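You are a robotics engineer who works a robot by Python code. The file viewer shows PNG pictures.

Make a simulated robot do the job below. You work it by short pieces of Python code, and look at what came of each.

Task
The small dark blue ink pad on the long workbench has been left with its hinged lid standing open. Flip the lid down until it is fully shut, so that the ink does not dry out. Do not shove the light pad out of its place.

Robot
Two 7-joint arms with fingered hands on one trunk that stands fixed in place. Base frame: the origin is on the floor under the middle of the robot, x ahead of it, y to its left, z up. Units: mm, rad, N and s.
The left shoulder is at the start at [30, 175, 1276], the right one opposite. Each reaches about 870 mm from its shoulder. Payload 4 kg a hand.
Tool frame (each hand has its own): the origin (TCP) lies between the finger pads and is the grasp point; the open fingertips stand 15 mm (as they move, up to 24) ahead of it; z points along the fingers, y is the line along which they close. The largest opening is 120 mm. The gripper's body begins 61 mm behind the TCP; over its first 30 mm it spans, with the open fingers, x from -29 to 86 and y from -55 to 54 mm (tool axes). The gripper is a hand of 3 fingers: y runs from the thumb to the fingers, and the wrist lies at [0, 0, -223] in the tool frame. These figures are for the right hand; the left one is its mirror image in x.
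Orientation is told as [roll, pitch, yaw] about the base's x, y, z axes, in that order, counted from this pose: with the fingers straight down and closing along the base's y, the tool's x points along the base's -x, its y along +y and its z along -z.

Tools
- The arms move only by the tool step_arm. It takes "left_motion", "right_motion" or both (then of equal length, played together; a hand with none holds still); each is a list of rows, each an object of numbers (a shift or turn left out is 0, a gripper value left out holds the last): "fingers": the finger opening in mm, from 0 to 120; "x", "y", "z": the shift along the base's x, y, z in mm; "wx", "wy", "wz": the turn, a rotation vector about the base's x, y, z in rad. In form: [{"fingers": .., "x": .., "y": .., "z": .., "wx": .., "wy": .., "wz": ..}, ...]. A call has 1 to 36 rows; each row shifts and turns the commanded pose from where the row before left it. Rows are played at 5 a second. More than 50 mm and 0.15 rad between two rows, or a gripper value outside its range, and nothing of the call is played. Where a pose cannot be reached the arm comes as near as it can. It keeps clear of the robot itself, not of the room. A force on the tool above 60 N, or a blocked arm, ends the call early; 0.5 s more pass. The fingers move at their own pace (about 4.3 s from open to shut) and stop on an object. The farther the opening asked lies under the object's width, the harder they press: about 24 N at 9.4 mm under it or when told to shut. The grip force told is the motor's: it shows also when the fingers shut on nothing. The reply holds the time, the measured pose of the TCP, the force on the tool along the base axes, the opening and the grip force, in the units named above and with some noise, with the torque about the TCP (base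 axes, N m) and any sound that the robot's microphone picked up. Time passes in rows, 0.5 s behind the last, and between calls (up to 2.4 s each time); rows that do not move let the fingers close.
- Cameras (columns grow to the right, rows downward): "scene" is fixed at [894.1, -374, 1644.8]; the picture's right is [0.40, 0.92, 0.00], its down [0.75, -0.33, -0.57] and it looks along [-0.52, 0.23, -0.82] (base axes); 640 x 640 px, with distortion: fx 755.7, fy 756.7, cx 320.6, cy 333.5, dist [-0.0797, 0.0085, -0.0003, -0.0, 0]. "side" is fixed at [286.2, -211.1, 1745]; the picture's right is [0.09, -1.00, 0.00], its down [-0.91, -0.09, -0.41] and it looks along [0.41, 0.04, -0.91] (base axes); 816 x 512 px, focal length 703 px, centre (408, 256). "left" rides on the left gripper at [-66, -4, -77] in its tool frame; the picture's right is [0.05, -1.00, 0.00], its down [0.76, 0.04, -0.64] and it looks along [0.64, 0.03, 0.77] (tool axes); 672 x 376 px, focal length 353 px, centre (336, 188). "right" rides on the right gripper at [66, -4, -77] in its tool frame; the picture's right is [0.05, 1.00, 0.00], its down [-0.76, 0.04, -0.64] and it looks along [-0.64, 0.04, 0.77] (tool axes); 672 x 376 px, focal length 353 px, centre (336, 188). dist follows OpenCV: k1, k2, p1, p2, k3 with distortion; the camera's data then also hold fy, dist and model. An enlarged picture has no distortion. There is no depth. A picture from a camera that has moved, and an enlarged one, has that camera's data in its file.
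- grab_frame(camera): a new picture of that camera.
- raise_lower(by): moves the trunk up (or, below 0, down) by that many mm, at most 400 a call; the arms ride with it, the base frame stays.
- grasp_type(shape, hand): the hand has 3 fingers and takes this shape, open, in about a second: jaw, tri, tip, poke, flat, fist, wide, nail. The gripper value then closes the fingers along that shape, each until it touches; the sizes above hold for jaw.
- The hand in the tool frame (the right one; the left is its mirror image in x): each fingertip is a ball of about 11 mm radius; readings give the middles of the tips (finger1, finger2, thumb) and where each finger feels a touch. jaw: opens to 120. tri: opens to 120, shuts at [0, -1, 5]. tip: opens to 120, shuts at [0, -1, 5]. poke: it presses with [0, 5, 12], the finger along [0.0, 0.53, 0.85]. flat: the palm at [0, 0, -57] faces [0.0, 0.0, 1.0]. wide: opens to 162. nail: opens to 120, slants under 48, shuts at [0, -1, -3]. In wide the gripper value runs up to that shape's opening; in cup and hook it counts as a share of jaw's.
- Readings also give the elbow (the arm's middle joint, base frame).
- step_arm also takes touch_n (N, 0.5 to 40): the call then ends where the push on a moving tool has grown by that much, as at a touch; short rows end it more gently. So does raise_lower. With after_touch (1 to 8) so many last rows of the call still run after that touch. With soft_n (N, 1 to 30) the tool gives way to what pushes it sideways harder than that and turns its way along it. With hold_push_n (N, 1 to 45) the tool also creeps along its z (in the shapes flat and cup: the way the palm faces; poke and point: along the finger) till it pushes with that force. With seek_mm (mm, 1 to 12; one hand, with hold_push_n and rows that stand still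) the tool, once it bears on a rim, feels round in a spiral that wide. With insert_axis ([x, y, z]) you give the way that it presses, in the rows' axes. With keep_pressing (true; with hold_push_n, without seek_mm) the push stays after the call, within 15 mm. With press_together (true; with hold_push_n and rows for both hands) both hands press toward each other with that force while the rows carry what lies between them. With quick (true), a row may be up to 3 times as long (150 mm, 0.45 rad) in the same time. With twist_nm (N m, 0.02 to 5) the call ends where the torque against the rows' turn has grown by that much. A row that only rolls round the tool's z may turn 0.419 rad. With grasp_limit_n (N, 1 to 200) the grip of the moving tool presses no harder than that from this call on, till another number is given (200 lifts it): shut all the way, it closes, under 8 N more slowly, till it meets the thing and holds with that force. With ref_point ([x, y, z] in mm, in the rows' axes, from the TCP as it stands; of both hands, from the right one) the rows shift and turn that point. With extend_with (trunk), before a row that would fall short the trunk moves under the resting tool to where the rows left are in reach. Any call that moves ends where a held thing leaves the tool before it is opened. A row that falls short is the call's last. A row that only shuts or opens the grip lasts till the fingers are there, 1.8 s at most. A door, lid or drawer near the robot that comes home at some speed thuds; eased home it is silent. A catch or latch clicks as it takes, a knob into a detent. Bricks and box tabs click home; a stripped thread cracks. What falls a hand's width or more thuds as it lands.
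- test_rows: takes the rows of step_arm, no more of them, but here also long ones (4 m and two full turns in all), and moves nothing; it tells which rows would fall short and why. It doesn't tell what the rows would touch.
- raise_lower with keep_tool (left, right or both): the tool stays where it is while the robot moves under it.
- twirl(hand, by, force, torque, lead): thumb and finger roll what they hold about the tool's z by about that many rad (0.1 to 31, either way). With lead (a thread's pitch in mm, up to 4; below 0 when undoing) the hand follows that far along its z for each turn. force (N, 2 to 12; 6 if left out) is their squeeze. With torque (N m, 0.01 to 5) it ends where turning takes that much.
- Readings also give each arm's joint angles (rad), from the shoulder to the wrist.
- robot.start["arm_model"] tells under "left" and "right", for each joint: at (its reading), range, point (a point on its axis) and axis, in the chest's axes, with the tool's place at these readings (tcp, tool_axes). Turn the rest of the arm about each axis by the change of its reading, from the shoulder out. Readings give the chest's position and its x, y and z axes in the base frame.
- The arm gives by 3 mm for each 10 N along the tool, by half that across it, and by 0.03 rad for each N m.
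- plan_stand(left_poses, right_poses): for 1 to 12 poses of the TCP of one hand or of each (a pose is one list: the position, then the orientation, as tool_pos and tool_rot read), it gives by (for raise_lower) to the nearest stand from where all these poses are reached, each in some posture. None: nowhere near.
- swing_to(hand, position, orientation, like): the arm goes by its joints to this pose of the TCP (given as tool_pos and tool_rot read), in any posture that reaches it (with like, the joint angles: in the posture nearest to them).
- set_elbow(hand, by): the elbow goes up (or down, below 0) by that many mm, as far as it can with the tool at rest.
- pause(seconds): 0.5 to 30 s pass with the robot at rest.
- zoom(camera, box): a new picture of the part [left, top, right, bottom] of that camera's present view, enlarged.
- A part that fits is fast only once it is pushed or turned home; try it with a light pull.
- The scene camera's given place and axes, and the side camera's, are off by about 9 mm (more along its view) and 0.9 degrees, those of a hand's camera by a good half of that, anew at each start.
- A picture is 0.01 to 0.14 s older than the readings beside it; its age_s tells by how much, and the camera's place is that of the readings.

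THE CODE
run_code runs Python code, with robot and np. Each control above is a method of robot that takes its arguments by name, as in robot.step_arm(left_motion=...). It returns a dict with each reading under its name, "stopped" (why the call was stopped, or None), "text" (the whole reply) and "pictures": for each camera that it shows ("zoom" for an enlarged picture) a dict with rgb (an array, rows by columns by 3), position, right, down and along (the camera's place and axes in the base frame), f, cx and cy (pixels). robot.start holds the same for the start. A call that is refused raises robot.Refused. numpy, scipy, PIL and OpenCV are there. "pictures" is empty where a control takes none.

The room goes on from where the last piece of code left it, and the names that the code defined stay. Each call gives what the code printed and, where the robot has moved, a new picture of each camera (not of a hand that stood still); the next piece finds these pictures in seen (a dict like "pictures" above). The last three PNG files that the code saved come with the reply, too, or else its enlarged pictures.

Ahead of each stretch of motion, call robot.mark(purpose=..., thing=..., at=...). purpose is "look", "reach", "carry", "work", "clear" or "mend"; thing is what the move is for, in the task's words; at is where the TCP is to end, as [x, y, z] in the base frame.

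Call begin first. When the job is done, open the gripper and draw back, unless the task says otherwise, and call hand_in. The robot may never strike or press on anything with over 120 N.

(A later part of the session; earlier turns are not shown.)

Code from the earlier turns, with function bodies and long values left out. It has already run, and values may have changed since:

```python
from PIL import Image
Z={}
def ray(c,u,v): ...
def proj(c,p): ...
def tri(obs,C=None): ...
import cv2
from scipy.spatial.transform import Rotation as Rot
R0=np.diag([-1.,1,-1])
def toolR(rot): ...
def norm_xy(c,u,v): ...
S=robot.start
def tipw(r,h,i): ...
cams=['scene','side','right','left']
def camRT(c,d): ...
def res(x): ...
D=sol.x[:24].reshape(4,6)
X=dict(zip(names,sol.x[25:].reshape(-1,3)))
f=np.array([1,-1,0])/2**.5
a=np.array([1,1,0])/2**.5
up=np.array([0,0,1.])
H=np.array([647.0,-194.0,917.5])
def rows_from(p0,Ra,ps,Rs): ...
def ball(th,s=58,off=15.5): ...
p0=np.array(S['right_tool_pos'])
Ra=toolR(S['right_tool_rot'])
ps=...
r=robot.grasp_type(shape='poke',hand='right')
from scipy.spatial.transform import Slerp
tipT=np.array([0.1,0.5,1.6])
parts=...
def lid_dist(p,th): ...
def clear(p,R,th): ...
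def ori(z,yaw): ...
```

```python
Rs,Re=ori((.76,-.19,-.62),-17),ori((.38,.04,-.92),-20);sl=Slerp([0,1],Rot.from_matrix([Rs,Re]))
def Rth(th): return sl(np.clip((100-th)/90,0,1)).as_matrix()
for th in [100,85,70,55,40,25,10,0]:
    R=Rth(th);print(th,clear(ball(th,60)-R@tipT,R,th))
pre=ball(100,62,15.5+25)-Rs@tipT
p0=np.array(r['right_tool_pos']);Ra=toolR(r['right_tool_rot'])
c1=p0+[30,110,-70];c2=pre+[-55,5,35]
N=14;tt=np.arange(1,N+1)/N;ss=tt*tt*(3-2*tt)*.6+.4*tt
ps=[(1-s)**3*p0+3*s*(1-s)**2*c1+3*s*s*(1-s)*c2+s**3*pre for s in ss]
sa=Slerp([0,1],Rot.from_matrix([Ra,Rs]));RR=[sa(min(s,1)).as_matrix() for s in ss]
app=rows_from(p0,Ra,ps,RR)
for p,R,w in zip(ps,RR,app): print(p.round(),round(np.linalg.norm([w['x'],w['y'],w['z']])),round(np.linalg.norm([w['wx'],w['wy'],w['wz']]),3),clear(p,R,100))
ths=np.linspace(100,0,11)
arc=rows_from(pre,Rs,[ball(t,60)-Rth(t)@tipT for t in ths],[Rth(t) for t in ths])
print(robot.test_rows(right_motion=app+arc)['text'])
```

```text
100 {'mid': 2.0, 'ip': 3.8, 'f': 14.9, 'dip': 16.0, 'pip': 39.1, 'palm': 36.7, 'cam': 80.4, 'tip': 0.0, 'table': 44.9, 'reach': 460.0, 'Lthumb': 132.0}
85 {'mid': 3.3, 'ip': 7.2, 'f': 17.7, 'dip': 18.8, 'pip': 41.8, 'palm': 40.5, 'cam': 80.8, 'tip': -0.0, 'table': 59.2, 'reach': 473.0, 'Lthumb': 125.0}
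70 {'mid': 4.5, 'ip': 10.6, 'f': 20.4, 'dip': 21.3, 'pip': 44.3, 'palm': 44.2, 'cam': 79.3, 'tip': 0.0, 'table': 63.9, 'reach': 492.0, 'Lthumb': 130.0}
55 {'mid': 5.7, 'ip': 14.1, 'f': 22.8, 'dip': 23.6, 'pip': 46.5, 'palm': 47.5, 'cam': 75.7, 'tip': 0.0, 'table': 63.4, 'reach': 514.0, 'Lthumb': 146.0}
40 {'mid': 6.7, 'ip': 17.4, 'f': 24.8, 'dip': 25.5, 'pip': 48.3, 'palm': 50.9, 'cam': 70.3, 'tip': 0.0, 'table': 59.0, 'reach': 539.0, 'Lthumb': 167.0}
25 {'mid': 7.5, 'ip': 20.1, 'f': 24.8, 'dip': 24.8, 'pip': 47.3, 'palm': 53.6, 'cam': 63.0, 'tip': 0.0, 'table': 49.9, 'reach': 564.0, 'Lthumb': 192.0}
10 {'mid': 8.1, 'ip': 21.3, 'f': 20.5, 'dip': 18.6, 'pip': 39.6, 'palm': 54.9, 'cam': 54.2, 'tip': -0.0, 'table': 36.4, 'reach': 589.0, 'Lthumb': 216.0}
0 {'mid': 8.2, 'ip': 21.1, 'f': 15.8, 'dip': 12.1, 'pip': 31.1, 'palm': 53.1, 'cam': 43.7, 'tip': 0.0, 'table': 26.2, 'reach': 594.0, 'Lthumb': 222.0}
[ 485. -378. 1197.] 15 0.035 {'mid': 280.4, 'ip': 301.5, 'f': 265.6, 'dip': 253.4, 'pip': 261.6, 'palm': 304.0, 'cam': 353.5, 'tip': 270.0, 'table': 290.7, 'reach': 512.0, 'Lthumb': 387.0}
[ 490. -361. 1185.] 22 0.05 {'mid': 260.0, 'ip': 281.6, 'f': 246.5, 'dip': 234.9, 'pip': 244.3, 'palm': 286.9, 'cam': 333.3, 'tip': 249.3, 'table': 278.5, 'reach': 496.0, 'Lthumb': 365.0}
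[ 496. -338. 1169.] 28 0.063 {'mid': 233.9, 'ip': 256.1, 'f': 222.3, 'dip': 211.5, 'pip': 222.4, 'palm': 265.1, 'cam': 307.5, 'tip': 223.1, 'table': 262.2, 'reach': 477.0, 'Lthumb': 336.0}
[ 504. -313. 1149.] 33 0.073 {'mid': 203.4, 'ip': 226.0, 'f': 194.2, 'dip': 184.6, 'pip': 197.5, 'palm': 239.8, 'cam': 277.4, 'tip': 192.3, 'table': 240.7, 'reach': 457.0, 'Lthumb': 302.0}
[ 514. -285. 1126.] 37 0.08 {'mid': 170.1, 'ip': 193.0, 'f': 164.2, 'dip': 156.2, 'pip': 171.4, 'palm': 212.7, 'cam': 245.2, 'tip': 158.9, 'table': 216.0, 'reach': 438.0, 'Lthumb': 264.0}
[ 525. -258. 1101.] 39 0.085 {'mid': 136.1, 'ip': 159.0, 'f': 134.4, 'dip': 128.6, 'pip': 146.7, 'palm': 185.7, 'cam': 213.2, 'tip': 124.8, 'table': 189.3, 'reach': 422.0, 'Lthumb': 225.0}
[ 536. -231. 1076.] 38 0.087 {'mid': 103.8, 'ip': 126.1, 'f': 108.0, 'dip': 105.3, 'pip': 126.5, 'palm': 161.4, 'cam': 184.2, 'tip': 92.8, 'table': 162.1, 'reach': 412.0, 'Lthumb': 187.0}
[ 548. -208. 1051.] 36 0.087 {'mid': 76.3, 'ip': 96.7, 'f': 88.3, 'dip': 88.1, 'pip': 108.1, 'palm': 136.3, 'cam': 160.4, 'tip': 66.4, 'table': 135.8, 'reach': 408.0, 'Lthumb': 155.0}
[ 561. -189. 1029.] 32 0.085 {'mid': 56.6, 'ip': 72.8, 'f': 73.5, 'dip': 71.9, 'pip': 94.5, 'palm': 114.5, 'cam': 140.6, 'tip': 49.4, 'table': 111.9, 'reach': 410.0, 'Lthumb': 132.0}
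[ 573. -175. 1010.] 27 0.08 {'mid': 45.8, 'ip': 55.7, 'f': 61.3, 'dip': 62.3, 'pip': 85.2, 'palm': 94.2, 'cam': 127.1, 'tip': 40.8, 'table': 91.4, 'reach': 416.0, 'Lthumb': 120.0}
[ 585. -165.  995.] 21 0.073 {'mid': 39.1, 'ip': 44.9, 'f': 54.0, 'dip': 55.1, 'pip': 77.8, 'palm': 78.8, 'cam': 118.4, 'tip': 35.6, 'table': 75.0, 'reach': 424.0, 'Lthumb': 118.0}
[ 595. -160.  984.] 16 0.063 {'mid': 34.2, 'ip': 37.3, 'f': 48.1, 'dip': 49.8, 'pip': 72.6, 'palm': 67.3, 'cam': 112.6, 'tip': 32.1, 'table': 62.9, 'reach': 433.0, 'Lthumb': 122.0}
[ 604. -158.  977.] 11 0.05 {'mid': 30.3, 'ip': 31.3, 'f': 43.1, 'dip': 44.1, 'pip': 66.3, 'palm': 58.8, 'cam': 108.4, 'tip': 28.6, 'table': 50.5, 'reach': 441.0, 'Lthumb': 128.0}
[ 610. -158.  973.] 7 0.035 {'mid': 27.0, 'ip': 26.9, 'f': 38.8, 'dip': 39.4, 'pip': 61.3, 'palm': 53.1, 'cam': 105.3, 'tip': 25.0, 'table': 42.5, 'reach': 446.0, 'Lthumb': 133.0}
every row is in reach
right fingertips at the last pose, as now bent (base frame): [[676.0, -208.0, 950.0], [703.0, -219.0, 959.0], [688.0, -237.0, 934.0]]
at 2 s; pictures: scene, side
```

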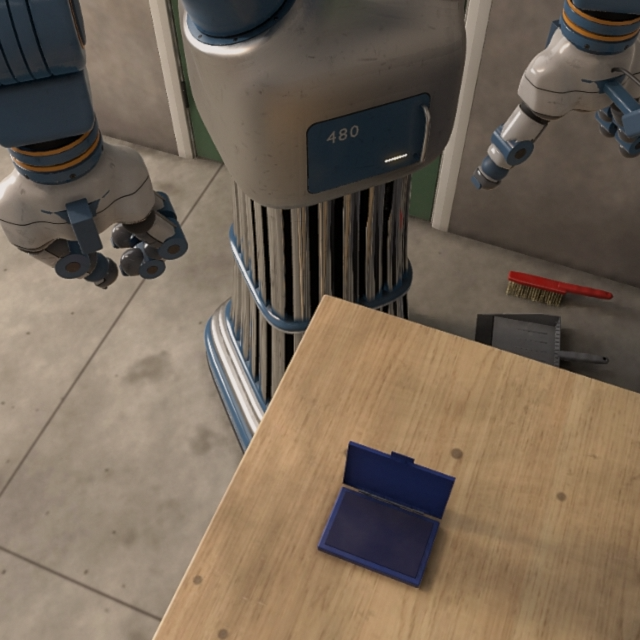

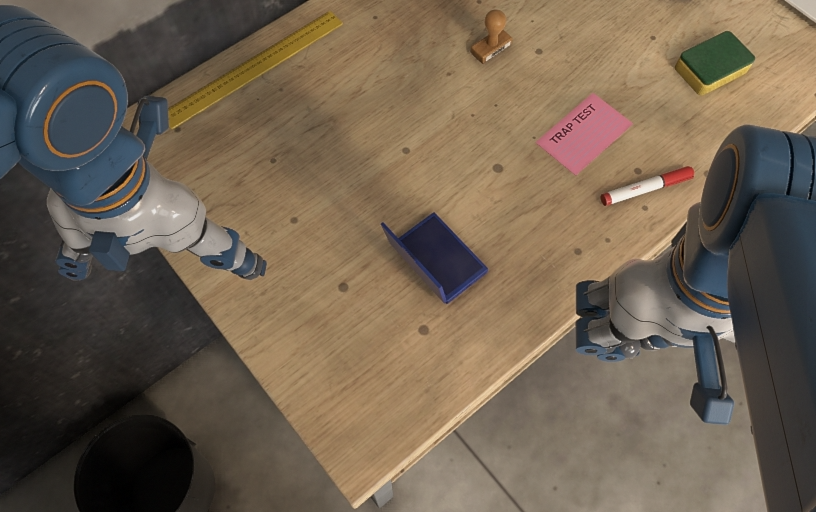

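```python
robot.mark(purpose='reach',thing="ink pad's lid",at=[float(v) for v in pre])
r=robot.step_arm(right_motion=app)
def show(r):
    print('\n'.join(l for l in r['text'].split('\n') if not l.startswith('left_')))
show(r);print(pre,Rot.from_matrix(toolR(r['right_tool_rot'])@Rs.T).as_rotvec())
def zooms():
    o={}
    for cam,box in [('scene',[280,380,500,600]),('side',[350,180,520,340])]:
        o[cam]=robot.zoom(camera=cam,box=box)['pictures']['zoom']
    return o
def adj(c,name):
    M,p=camRT(name,D[cams.index(name)]);c=dict(c);c.update(position=p,right=M[:,0],down=M[:,1],along=M[:,2]);return c
def overlay(Zs,r):
    for k,z in Zs.items():
        c=adj(z,k);im=z['rgb'].copy()
        for n in ['baseFR','baseFL','lidLo','lidRo','feltBL','feltBR']:
            cv2.circle(im,tuple(int(v) for v in proj(c,X[n])),3,(255,255,0),1)
        for i in range(3):
            p=tipw(r,'right',i);cv2.circle(im,tuple(int(v) for v in proj(c,p)),int(11*c['f']/((p-c['position'])@c['along'])),(255,0,0),1)
        Image.fromarray(im).save(f'o_{k}.png')
Z1=zooms();overlay(Z1,r)
```

```text
t: 5.0
right_tool_pos: [609.6, -158.5, 972.1]
right_tool_rot: [0.068, -0.897, -0.33]
right_ft_force: [-0.1, 0.4, -1.1]
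right_ft_torque: [-0.02, -0.02, 0.03]
right_width: 0.0
right_gripper_force: 0.1
right_shape: poke
right_fingertips: [[14.6, 28.5, -17.5], [-15.2, 27.5, -18.0], [0.1, -1.4, 2.1]]
right_joint angles: [-0.831, 1.635, -1.093, 1.84, -0.133, -0.531, -0.298]
right_elbow: [278.4, 47.6, 1316.6]
right joints allow a turn about the tool's z of: [6.283, -3.491]
trunk travel left (down, up): [-338.0, 202.0]
chest position: [0.5, -1.0, 1275.6]
chest axes: [[1.0, 0.0002, -0.0005], [-0.0002, 1.0, 0.0001], [0.0005, -0.0001, 1.0]]
[ 609.889 -158.381  972.576] [0.002 0.002 0.   ]
at 5 s; pictures: scene, right, side, o_scene.png, o_side.png
```

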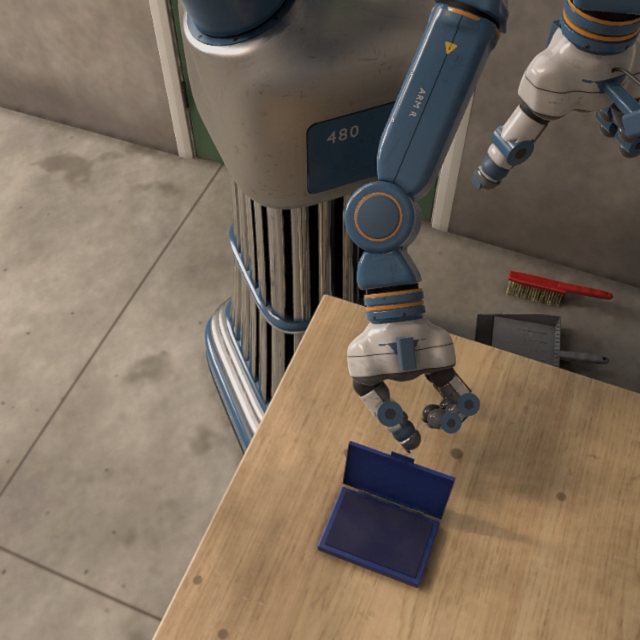

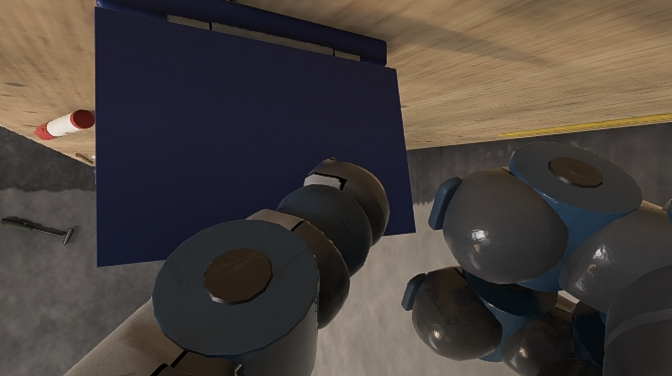

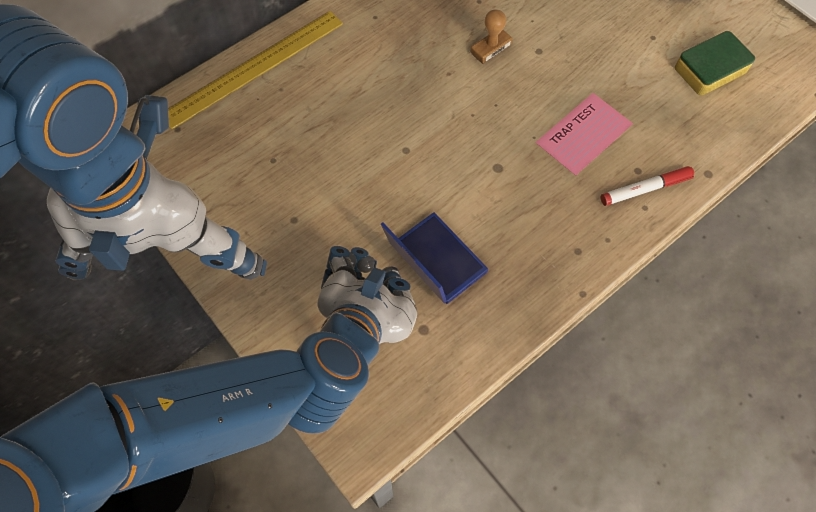

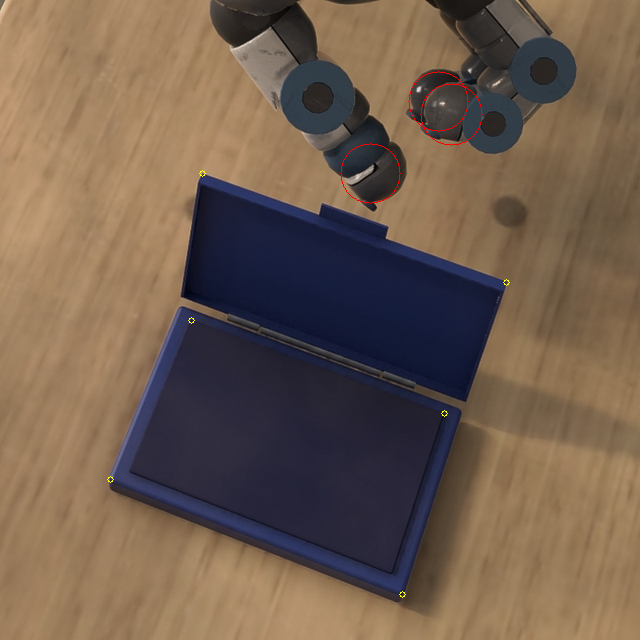

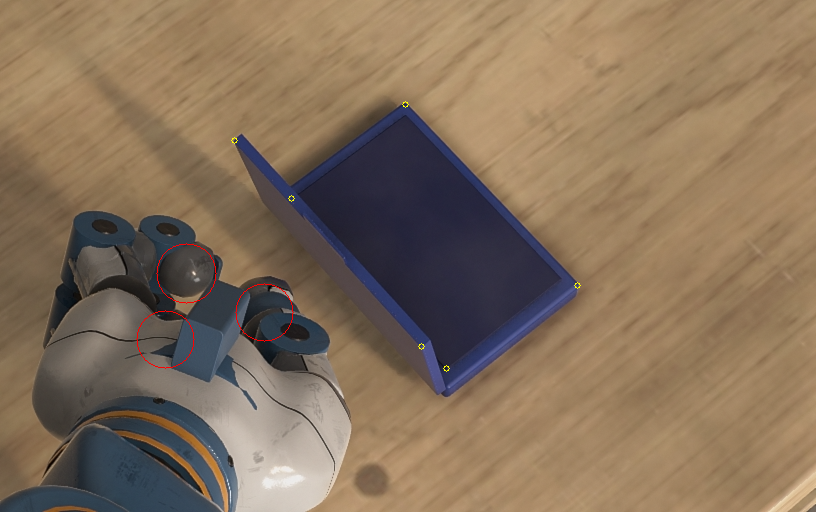

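```python
c=dict(seen['right']);d=D[2]
M=np.array([c['right'],c['down'],c['along']]).T
M2=M@Rot.from_rotvec(d[3:]).as_matrix();c.update(position=c['position']+M@d[:3],right=M2[:,0],down=M2[:,1],along=M2[:,2])
print(proj(c,X['lidLo']),proj(c,X['lidRo']),proj(c,tipw(r,'right',2)),proj(c,tipw(r,'right',0)),proj(c,tipw(r,'right',1)))
C=dict(scene=adj(Z['scene'],'scene'),side=adj(Z['side'],'side'),right=c)
print(tri(dict(scene=(177,72),side=(425,387),right=(97,266)),C),tri(dict(scene=(548,205),side=(194,134),right=(415,233)),C))
AM=S['arm_model']['right']
def fk(q):
    Tm=np.eye(4);pts_=[]
    for i in range(7):
        pt=np.array(AM['point'][i]);pts_.append(Tm[:3,:3]@pt+Tm[:3,3]+[0.4,-1,1275.6])
        R=Rot.from_rotvec(np.array(AM['axis'][i])*(q[i]-AM['at'][i])).as_matrix()
        A=np.eye(4);A[:3,:3]=R;A[:3,3]=pt-R@pt;Tm=Tm@A
    return Tm[:3,:3]@AM['tcp']+Tm[:3,3]+[0.4,-1,1275.6],Tm[:3,:3]@np.array(AM['tool_axes']).T,pts_
def ik(q,p,R):
    q=np.array(q,float)
    def e(q):
        pp,RR_,_=fk(q);return np.r_[(p-pp)/300,Rot.from_matrix(R@RR_.T).as_rotvec()]
    for _ in range(25):
        e0=e(q);J=np.array([(e0-e(q+1e-4*np.eye(7)[i]))/1e-4 for i in range(7)]).T
        q+=.6*J.T@np.linalg.solve(J@J.T+1e-4*np.eye(6),e0)
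    return q
q=r['right_joint angles']
for t in np.linspace(100,0,11):
    q=ik(q,ball(t,60)-Rth(t)@tipT,Rth(t));print(t,q,fk(q)[2][3].round())
print(robot.test_rows(right_motion=arc)['text'])
```

```text
[100.412 271.741] [412.225 234.274] [335.653 201.653] [491.179 219.695] [447.959 305.576]
(array([ 595.007, -219.962,  987.739]), [0.5, 0.6, 0.7]) (array([ 672.736, -141.853,  987.437]), [0.3, 0.5, 0.7])
100.0 [-0.762  1.614 -1.105  1.775 -0.18  -0.52  -0.302] [ 292.   28. 1318.]
90.0 [-0.696  1.519 -1.064  1.738 -0.313 -0.473 -0.292] [ 306.    2. 1341.]
80.0 [-0.619  1.426 -1.003  1.688 -0.451 -0.41  -0.277] [ 318.  -28. 1361.]
70.0 [-0.525  1.335 -0.913  1.627 -0.602 -0.328 -0.256] [ 329.  -64. 1377.]
60.0 [-0.405  1.245 -0.775  1.555 -0.772 -0.219 -0.231] [ 337. -106. 1389.]
50.0 [-0.231  1.157 -0.546  1.473 -0.964 -0.063 -0.227] [ 343. -161. 1394.]
40.0 [ 0.004  1.106 -0.213  1.383 -1.078  0.144 -0.347] [ 343. -225. 1383.]
30.0 [ 0.169  1.129  0.027  1.284 -1.037  0.305 -0.549] [ 342. -263. 1361.]
20.0 [ 0.264  1.18   0.175  1.176 -0.968  0.43  -0.72 ] [ 342. -281. 1337.]
10.0 [ 0.319  1.244  0.276  1.058 -0.906  0.543 -0.859] [ 343. -289. 1314.]
0.0 [ 0.326  1.276  0.282  1.019 -0.904  0.546 -0.88 ] [ 344. -288. 1303.]
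every row is in reach
right fingertips at the last pose, as now bent (base frame): [[677.0, -207.0, 950.0], [703.0, -218.0, 960.0], [688.0, -238.0, 933.0]]
at 5 s; pictures: scene, side
```

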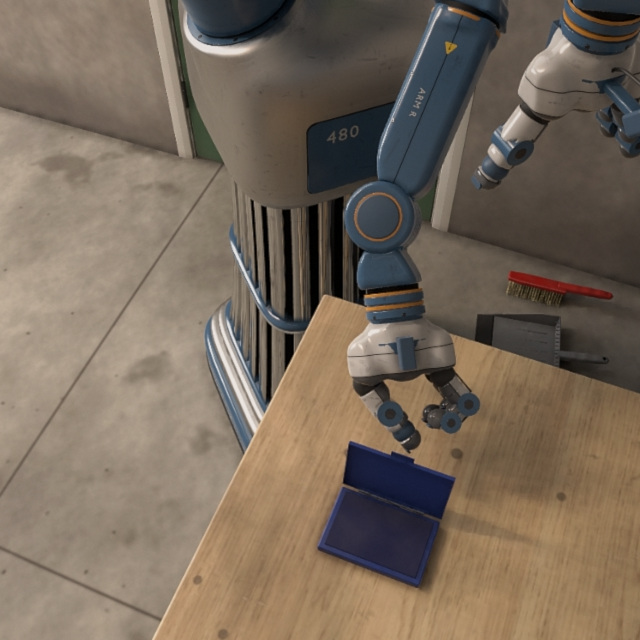

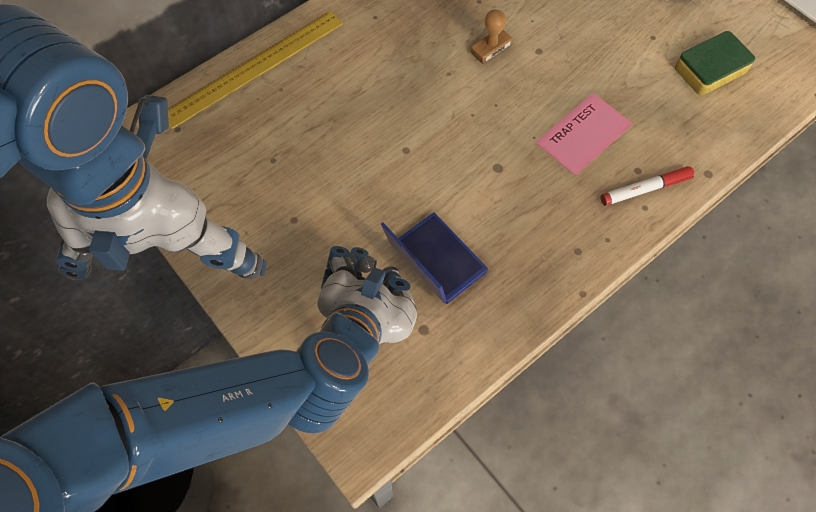

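```python
H=np.array([647.0,-194.0,916.8]);tipT=np.array([0.1,-0.8,2.0])
def pose(th,s=61,off=15.5): return ball(th,s,off)-Rth(th)@tipT
ps=[pose(100,61,15.5+o) for o in (18,11,5,0)]+[pose(t) for t in (96,92,88,85)]
RR=[Rs]*4+[Rth(t) for t in (96,92,88,85)]
robot.mark(purpose='work',thing="ink pad's lid",at=[float(v) for v in pose(0)])
r=robot.step_arm(right_motion=rows_from(pre,Rs,ps,RR),touch_n=4)
cur,Rc=ps[-1],RR[-1]
show(r);print(cur)
Z1=zooms();overlay(Z1,r)
```

```text
t: 7.3
right_tool_pos: [637.6, -185.8, 980.7]
right_tool_rot: [0.095, -0.811, -0.354]
right_ft_force: [-1.5, 0.1, 1.2]
right_ft_torque: [-0.01, -0.03, -0.02]
right_width: 0.0
right_gripper_force: 0.0
right_shape: poke
right_fingertips: [[14.6, 28.5, -17.5], [-15.2, 27.5, -18.0], [0.1, -1.4, 2.1]]
right_joint angles: [-0.665, 1.47, -1.037, 1.724, -0.368, -0.449, -0.291]
right_elbow: [311.7, -11.4, 1349.8]
right joints allow a turn about the tool's z of: [6.283, -3.665]
trunk travel left (down, up): [-338.0, 202.0]
chest position: [0.4, -0.8, 1275.6]
chest axes: [[1.0, 0.0002, -0.0005], [-0.0002, 1.0, -0.0001], [0.0005, 0.0001, 1.0]]
[ 638.708 -185.781  980.417]
at 7 s; pictures: scene, right, side, o_scene.png, o_side.png
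```

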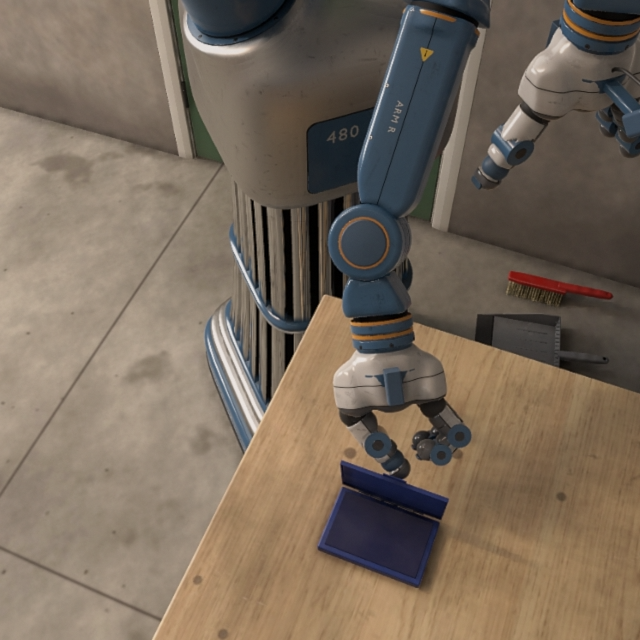

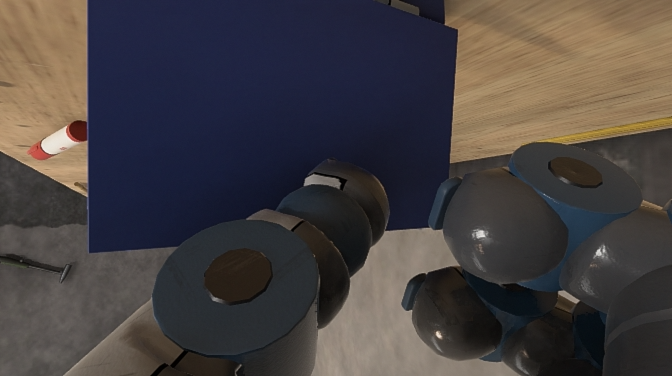

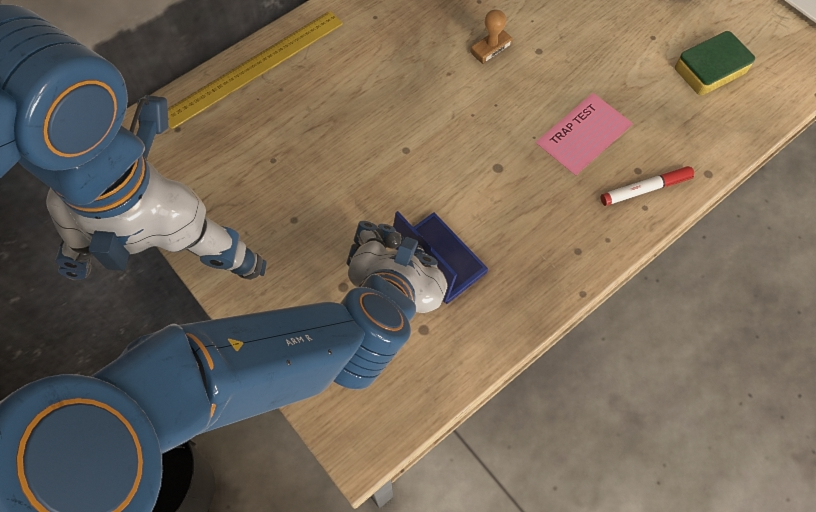

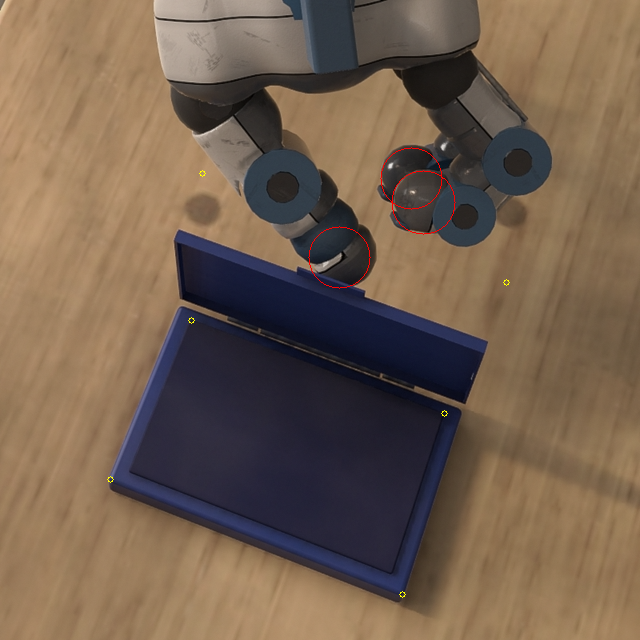

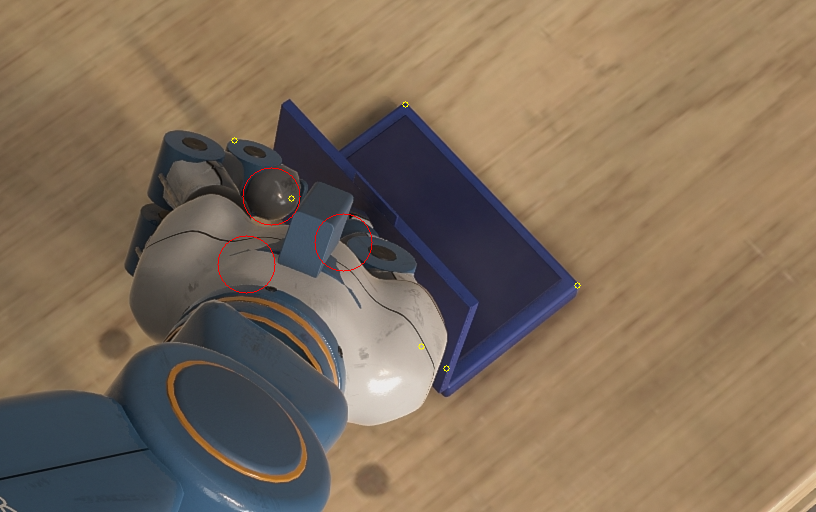

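```python
ths=np.linspace(85,9,20)[1:]
ps=[pose(t) for t in ths];RR=[Rth(t) for t in ths]
r=robot.step_arm(right_motion=rows_from(cur,Rc,ps,RR),touch_n=4)
cur,Rc=ps[-1],RR[-1]
show(r);print(cur,r['stopped'])
Z1=zooms();overlay(Z1,r)
```

```text
t: 11.6
right_tool_pos: [685.1, -234.9, 943.7]
right_tool_rot: [0.178, -0.349, -0.381]
right_ft_force: [-0.5, -0.2, -0.3]
right_ft_torque: [0.03, -0.03, 0.03]
right_width: 0.0
right_gripper_force: 0.1
right_shape: poke
right_fingertips: [[14.6, 28.5, -17.5], [-15.2, 27.5, -18.0], [0.1, -1.4, 2.1]]
right_joint angles: [0.325, 1.244, 0.283, 1.061, -0.911, 0.545, -0.859]
right_elbow: [343.1, -288.9, 1314.1]
right joints allow a turn about the tool's z of: [4.887, -2.269]
trunk travel left (down, up): [-338.0, 202.0]
chest position: [0.5, -0.7, 1275.9]
chest axes: [[1.0, 0.0001, -0.0006], [-0.0001, 1.0, -0.0001], [0.0006, 0.0001, 1.0]]
heard: thud
[ 687.459 -234.254  943.668] None
at 12 s; pictures: scene, right, side, o_scene.png, o_side.png
```

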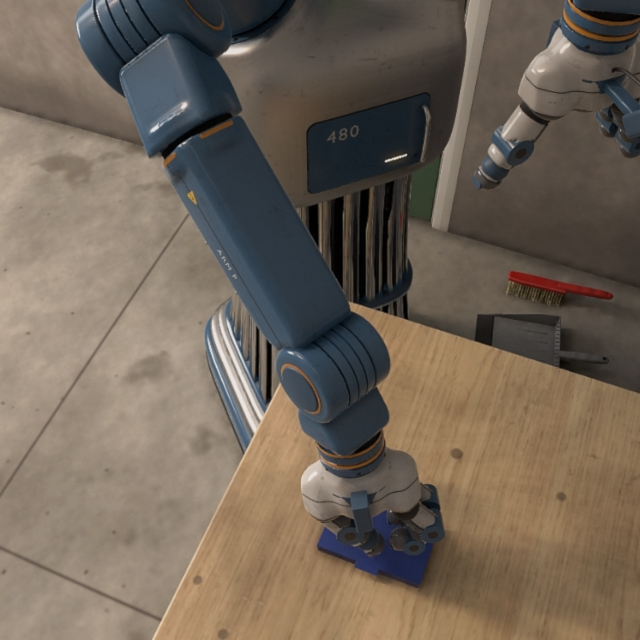

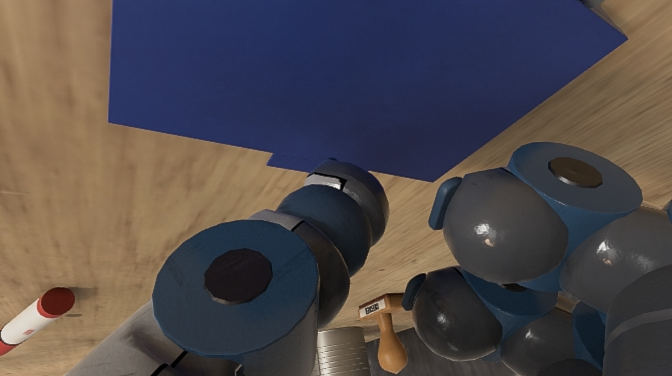

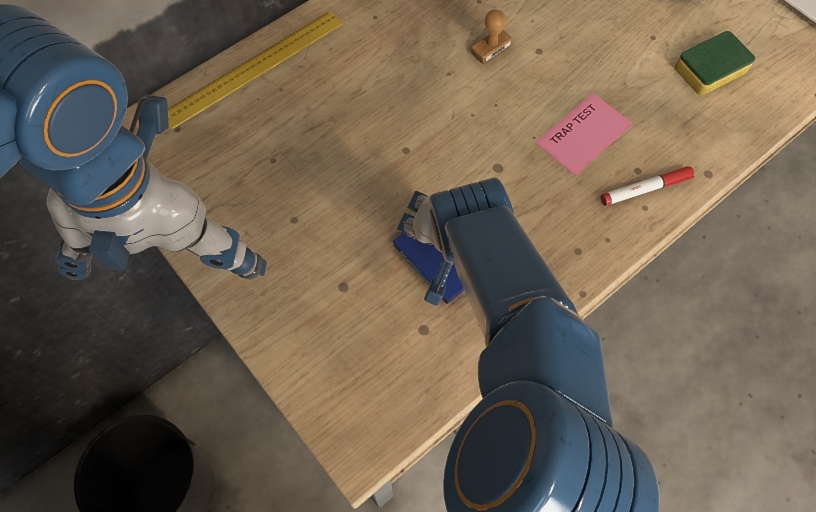

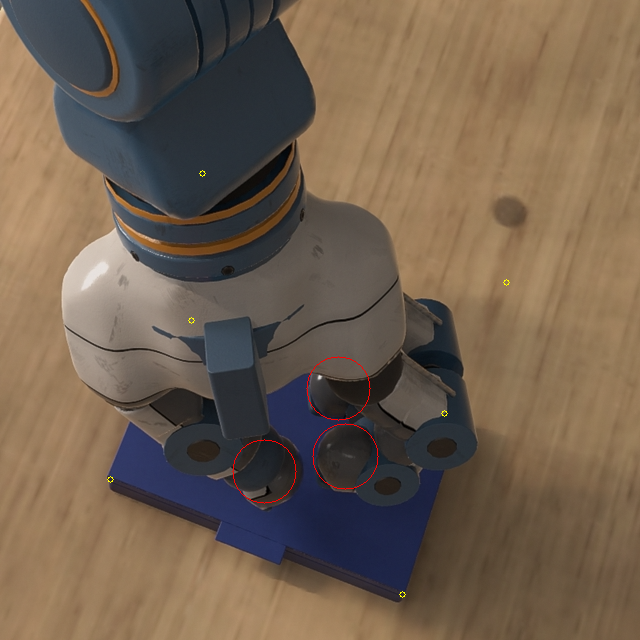

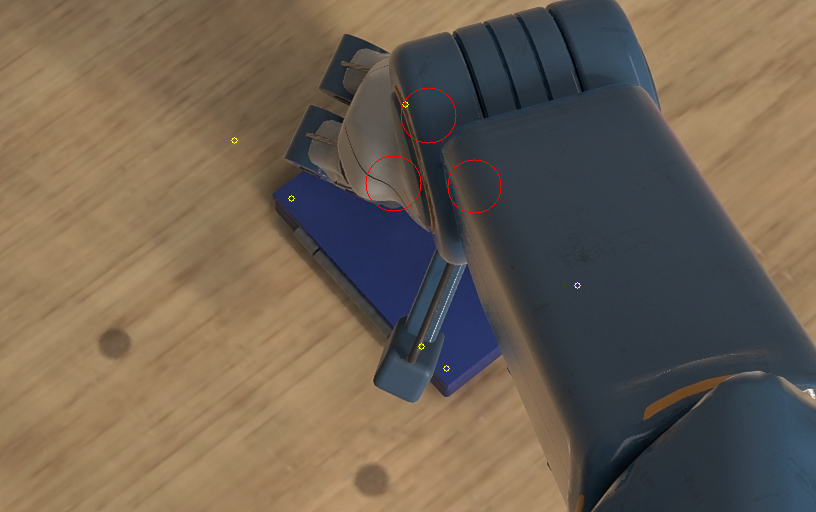

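```python
z2=robot.zoom(camera='scene',box=[310,490,450,600])['pictures']['zoom']
Image.fromarray(np.clip((z2['rgb']/255.)**.6*255,0,255).astype(np.uint8)).resize((1280,1280),Image.BICUBIC).save('g.png')
def adjhand(c):
    c=dict(c);d=D[2];M=np.array([c['right'],c['down'],c['along']]).T
    M2=M@Rot.from_rotvec(d[3:]).as_matrix();c.update(position=c['position']+M@d[:3],right=M2[:,0],down=M2[:,1],along=M2[:,2]);return c
C=dict(scene=adj(Z1['scene'],'scene'),side=adj(Z1['side'],'side'),right=adjhand(seen['right']))
print(tri(dict(scene=(107,476),right=(108,122)),C),tri(dict(scene=(406,590),right=(434,182)),C),tri(dict(side=(272,194),right=(628,39)),C))
```

```text
(array([ 657.888, -282.705,  917.456]), [0.3, 0.3]) (array([ 734.894, -204.438,  917.625]), [0.1, 0.1]) (array([ 685.358, -154.086,  917.3  ]), [0.4, 0.4])
at 12 s; pictures: g.png
```

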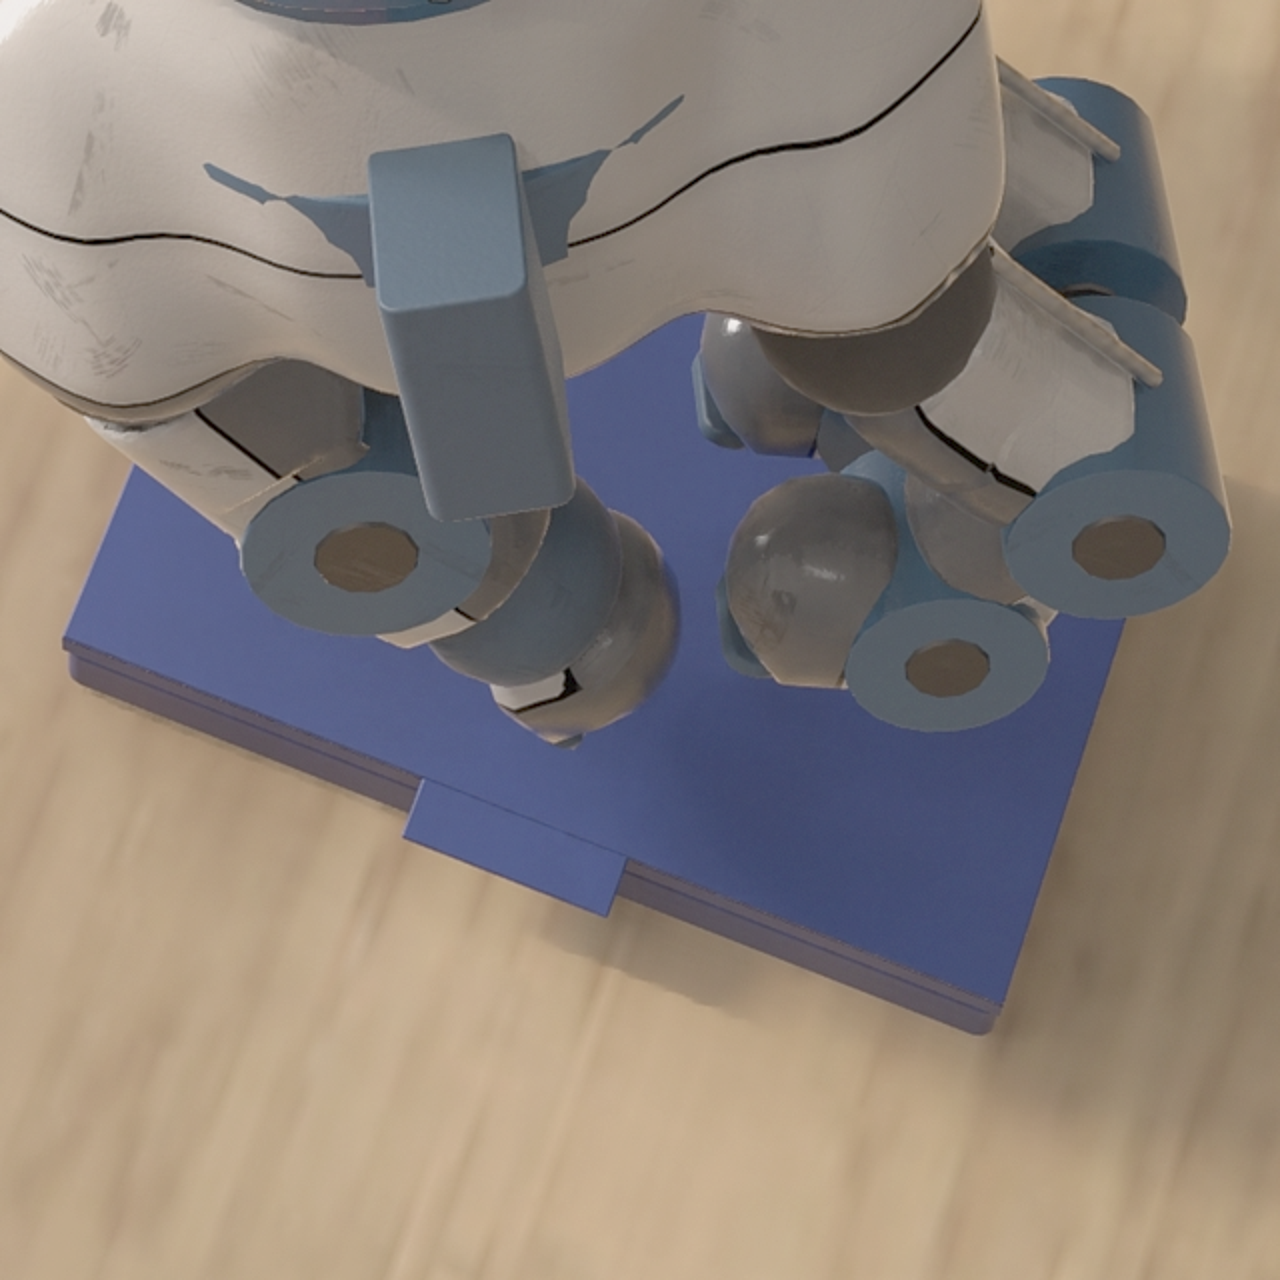

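```python
end=cur+np.array([-110,-80,150])
robot.mark(purpose='clear',thing='ink pad',at=[float(v) for v in end])
N=8;tt=np.arange(1,N+1)/N;ss=tt*tt*(3-2*tt)*.6+.4*tt;c1=cur+[-15,-5,80]
ps=[(1-s)**2*cur+2*s*(1-s)*c1+s*s*end for s in ss]
rows=rows_from(cur,Rc,ps,[Rc]*N)
for w in rows[2:]: w['fingers']=120
r=robot.step_arm(right_motion=rows);show(r)
Z1=zooms();overlay(Z1,r)
```

```text
t: 13.6
right_tool_pos: [576.5, -316.5, 1092.9]
right_tool_rot: [0.181, -0.35, -0.382]
right_ft_force: [0.3, 0.2, 0.3]
right_ft_torque: [0.0, -0.03, -0.01]
right_width: 0.0
right_gripper_force: 0.0
right_shape: poke
right_fingertips: [[14.6, 28.5, -17.5], [-15.2, 27.5, -18.0], [0.1, -1.4, 2.1]]
right_joint angles: [0.534, 0.66, 0.358, 1.651, -0.817, 0.518, -0.937]
right_elbow: [236.7, -358.6, 1467.2]
right joints allow a turn about the tool's z of: [5.411, -2.269]
trunk travel left (down, up): [-338.0, 202.0]
chest position: [0.3, -1.0, 1275.9]
chest axes: [[1.0, 0.0001, -0.0004], [-0.0001, 1.0, 0.0001], [0.0004, -0.0001, 1.0]]
at 14 s; pictures: scene, right, side, o_scene.png, o_side.png
```

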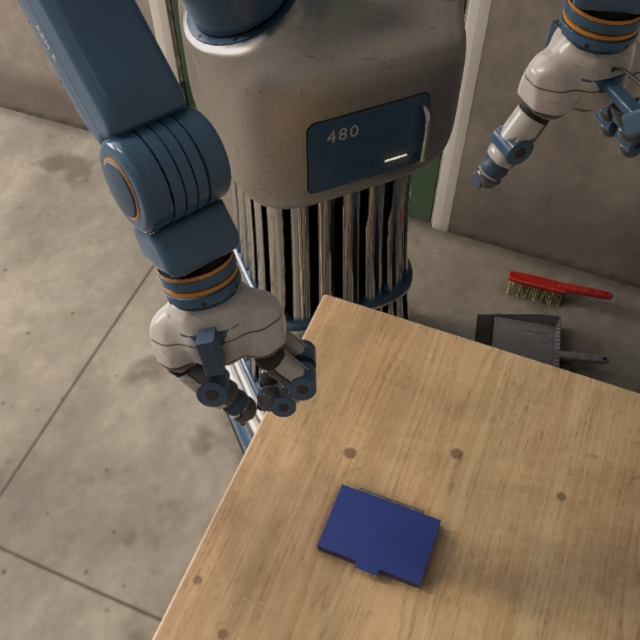

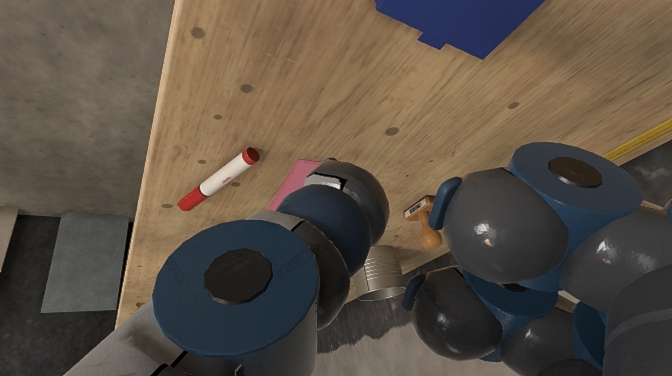

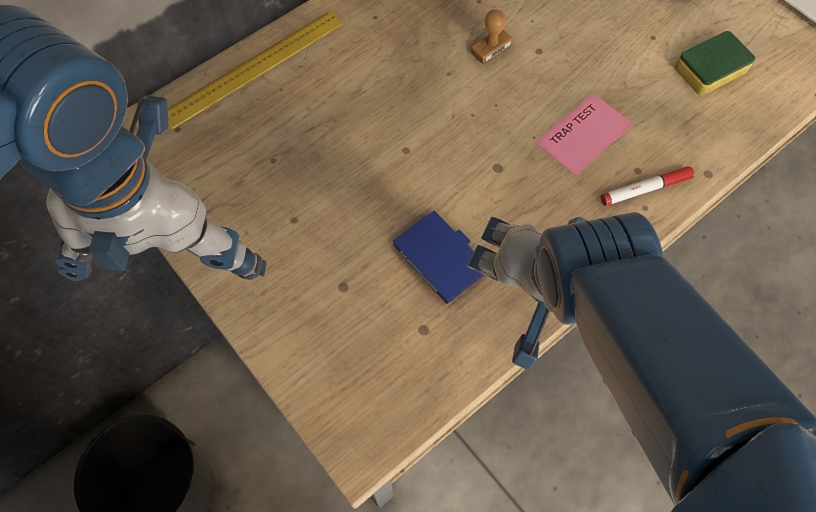

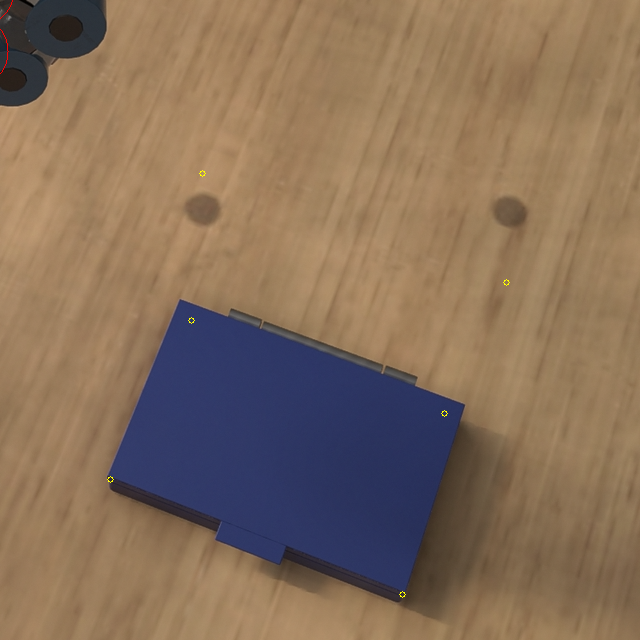

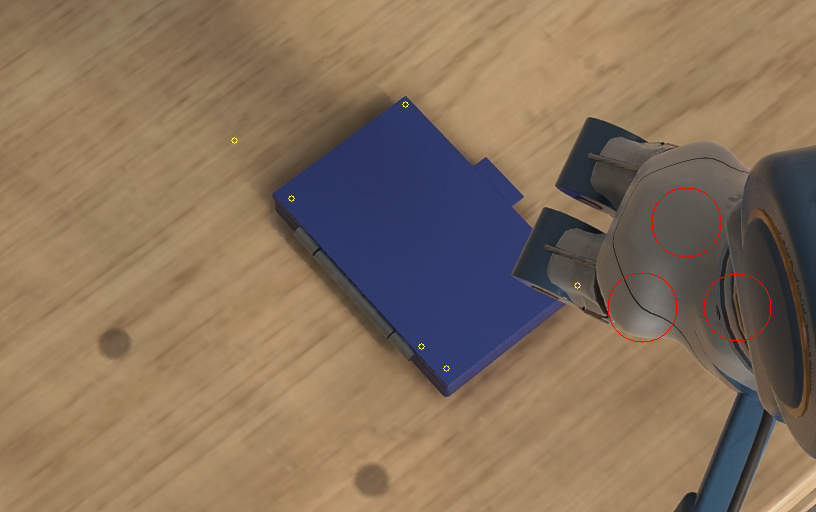

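```python
C=dict(scene=adj(Z1['scene'],'scene'),side=adj(Z1['side'],'side'))
print(tri(dict(scene=(406,590),side=(406,96)),C),tri(dict(scene=(464,405),side=(272,194)),C))
robot.mark(purpose='clear',thing='ink pad',at=[float(v) for v in end])
r=robot.grasp_type(shape='jaw',hand='right');print(r['right_width'],r['right_tool_pos'])
z2=robot.zoom(camera='side',box=[380,205,505,310])['pictures']['zoom']
Image.fromarray(np.clip((z2['rgb']/255.)**.6*255,0,255).astype(np.uint8)).save('g.png')
```

```text
(array([ 735.341, -205.327,  919.894]), [0.2, 0.2]) (array([ 684.976, -154.666,  918.633]), [0.3, 0.3])
118.4 [576.1, -316.1, 1093.4]
at 14 s; pictures: scene, right, side, g.png
```

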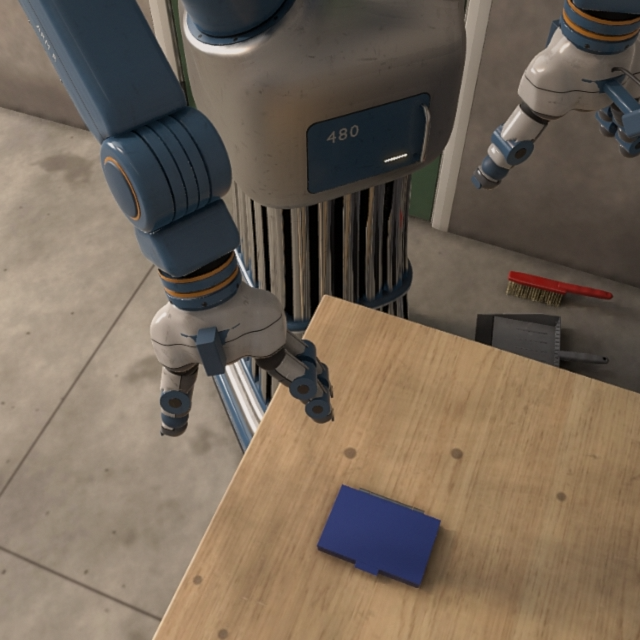

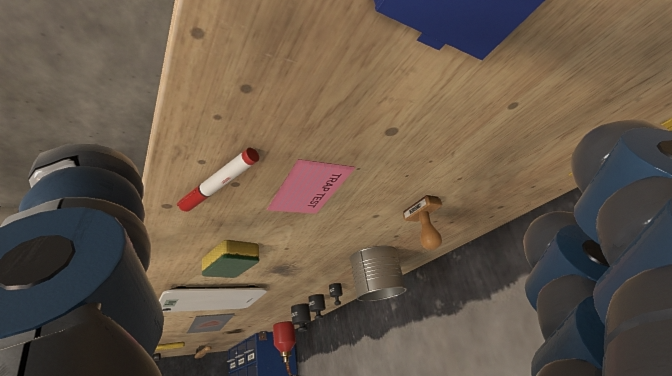

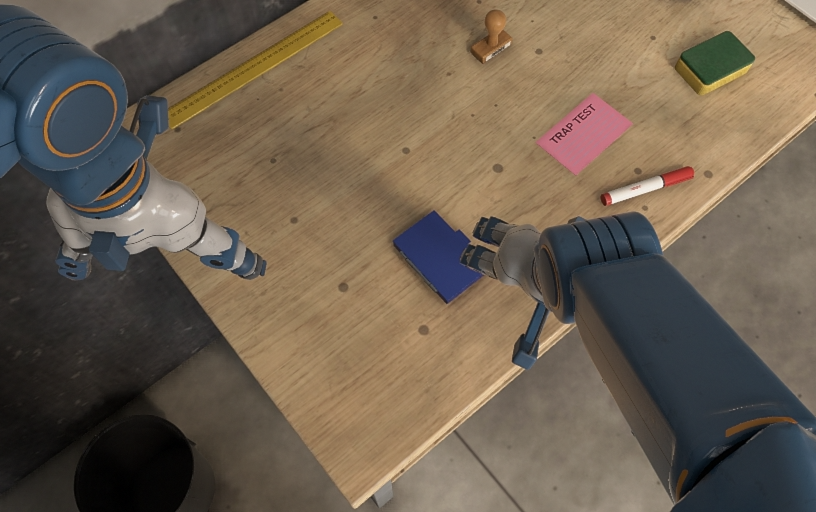

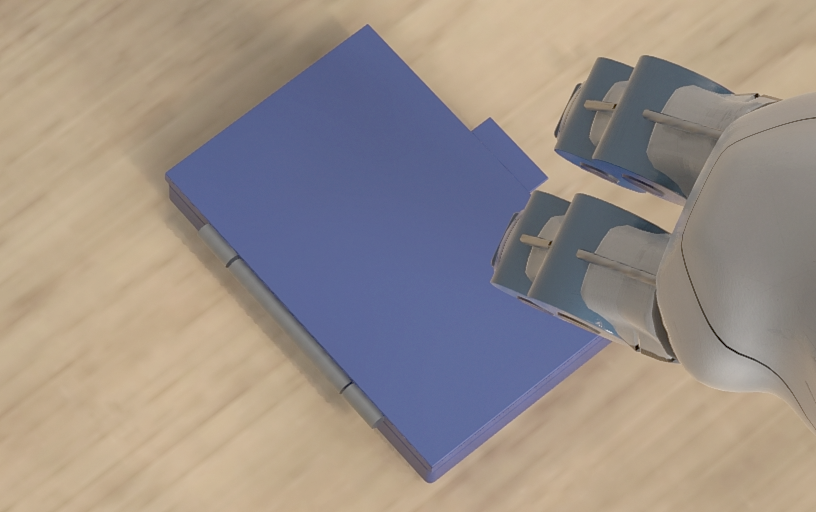

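Request:
hand_in()

```text
Handed in.
```

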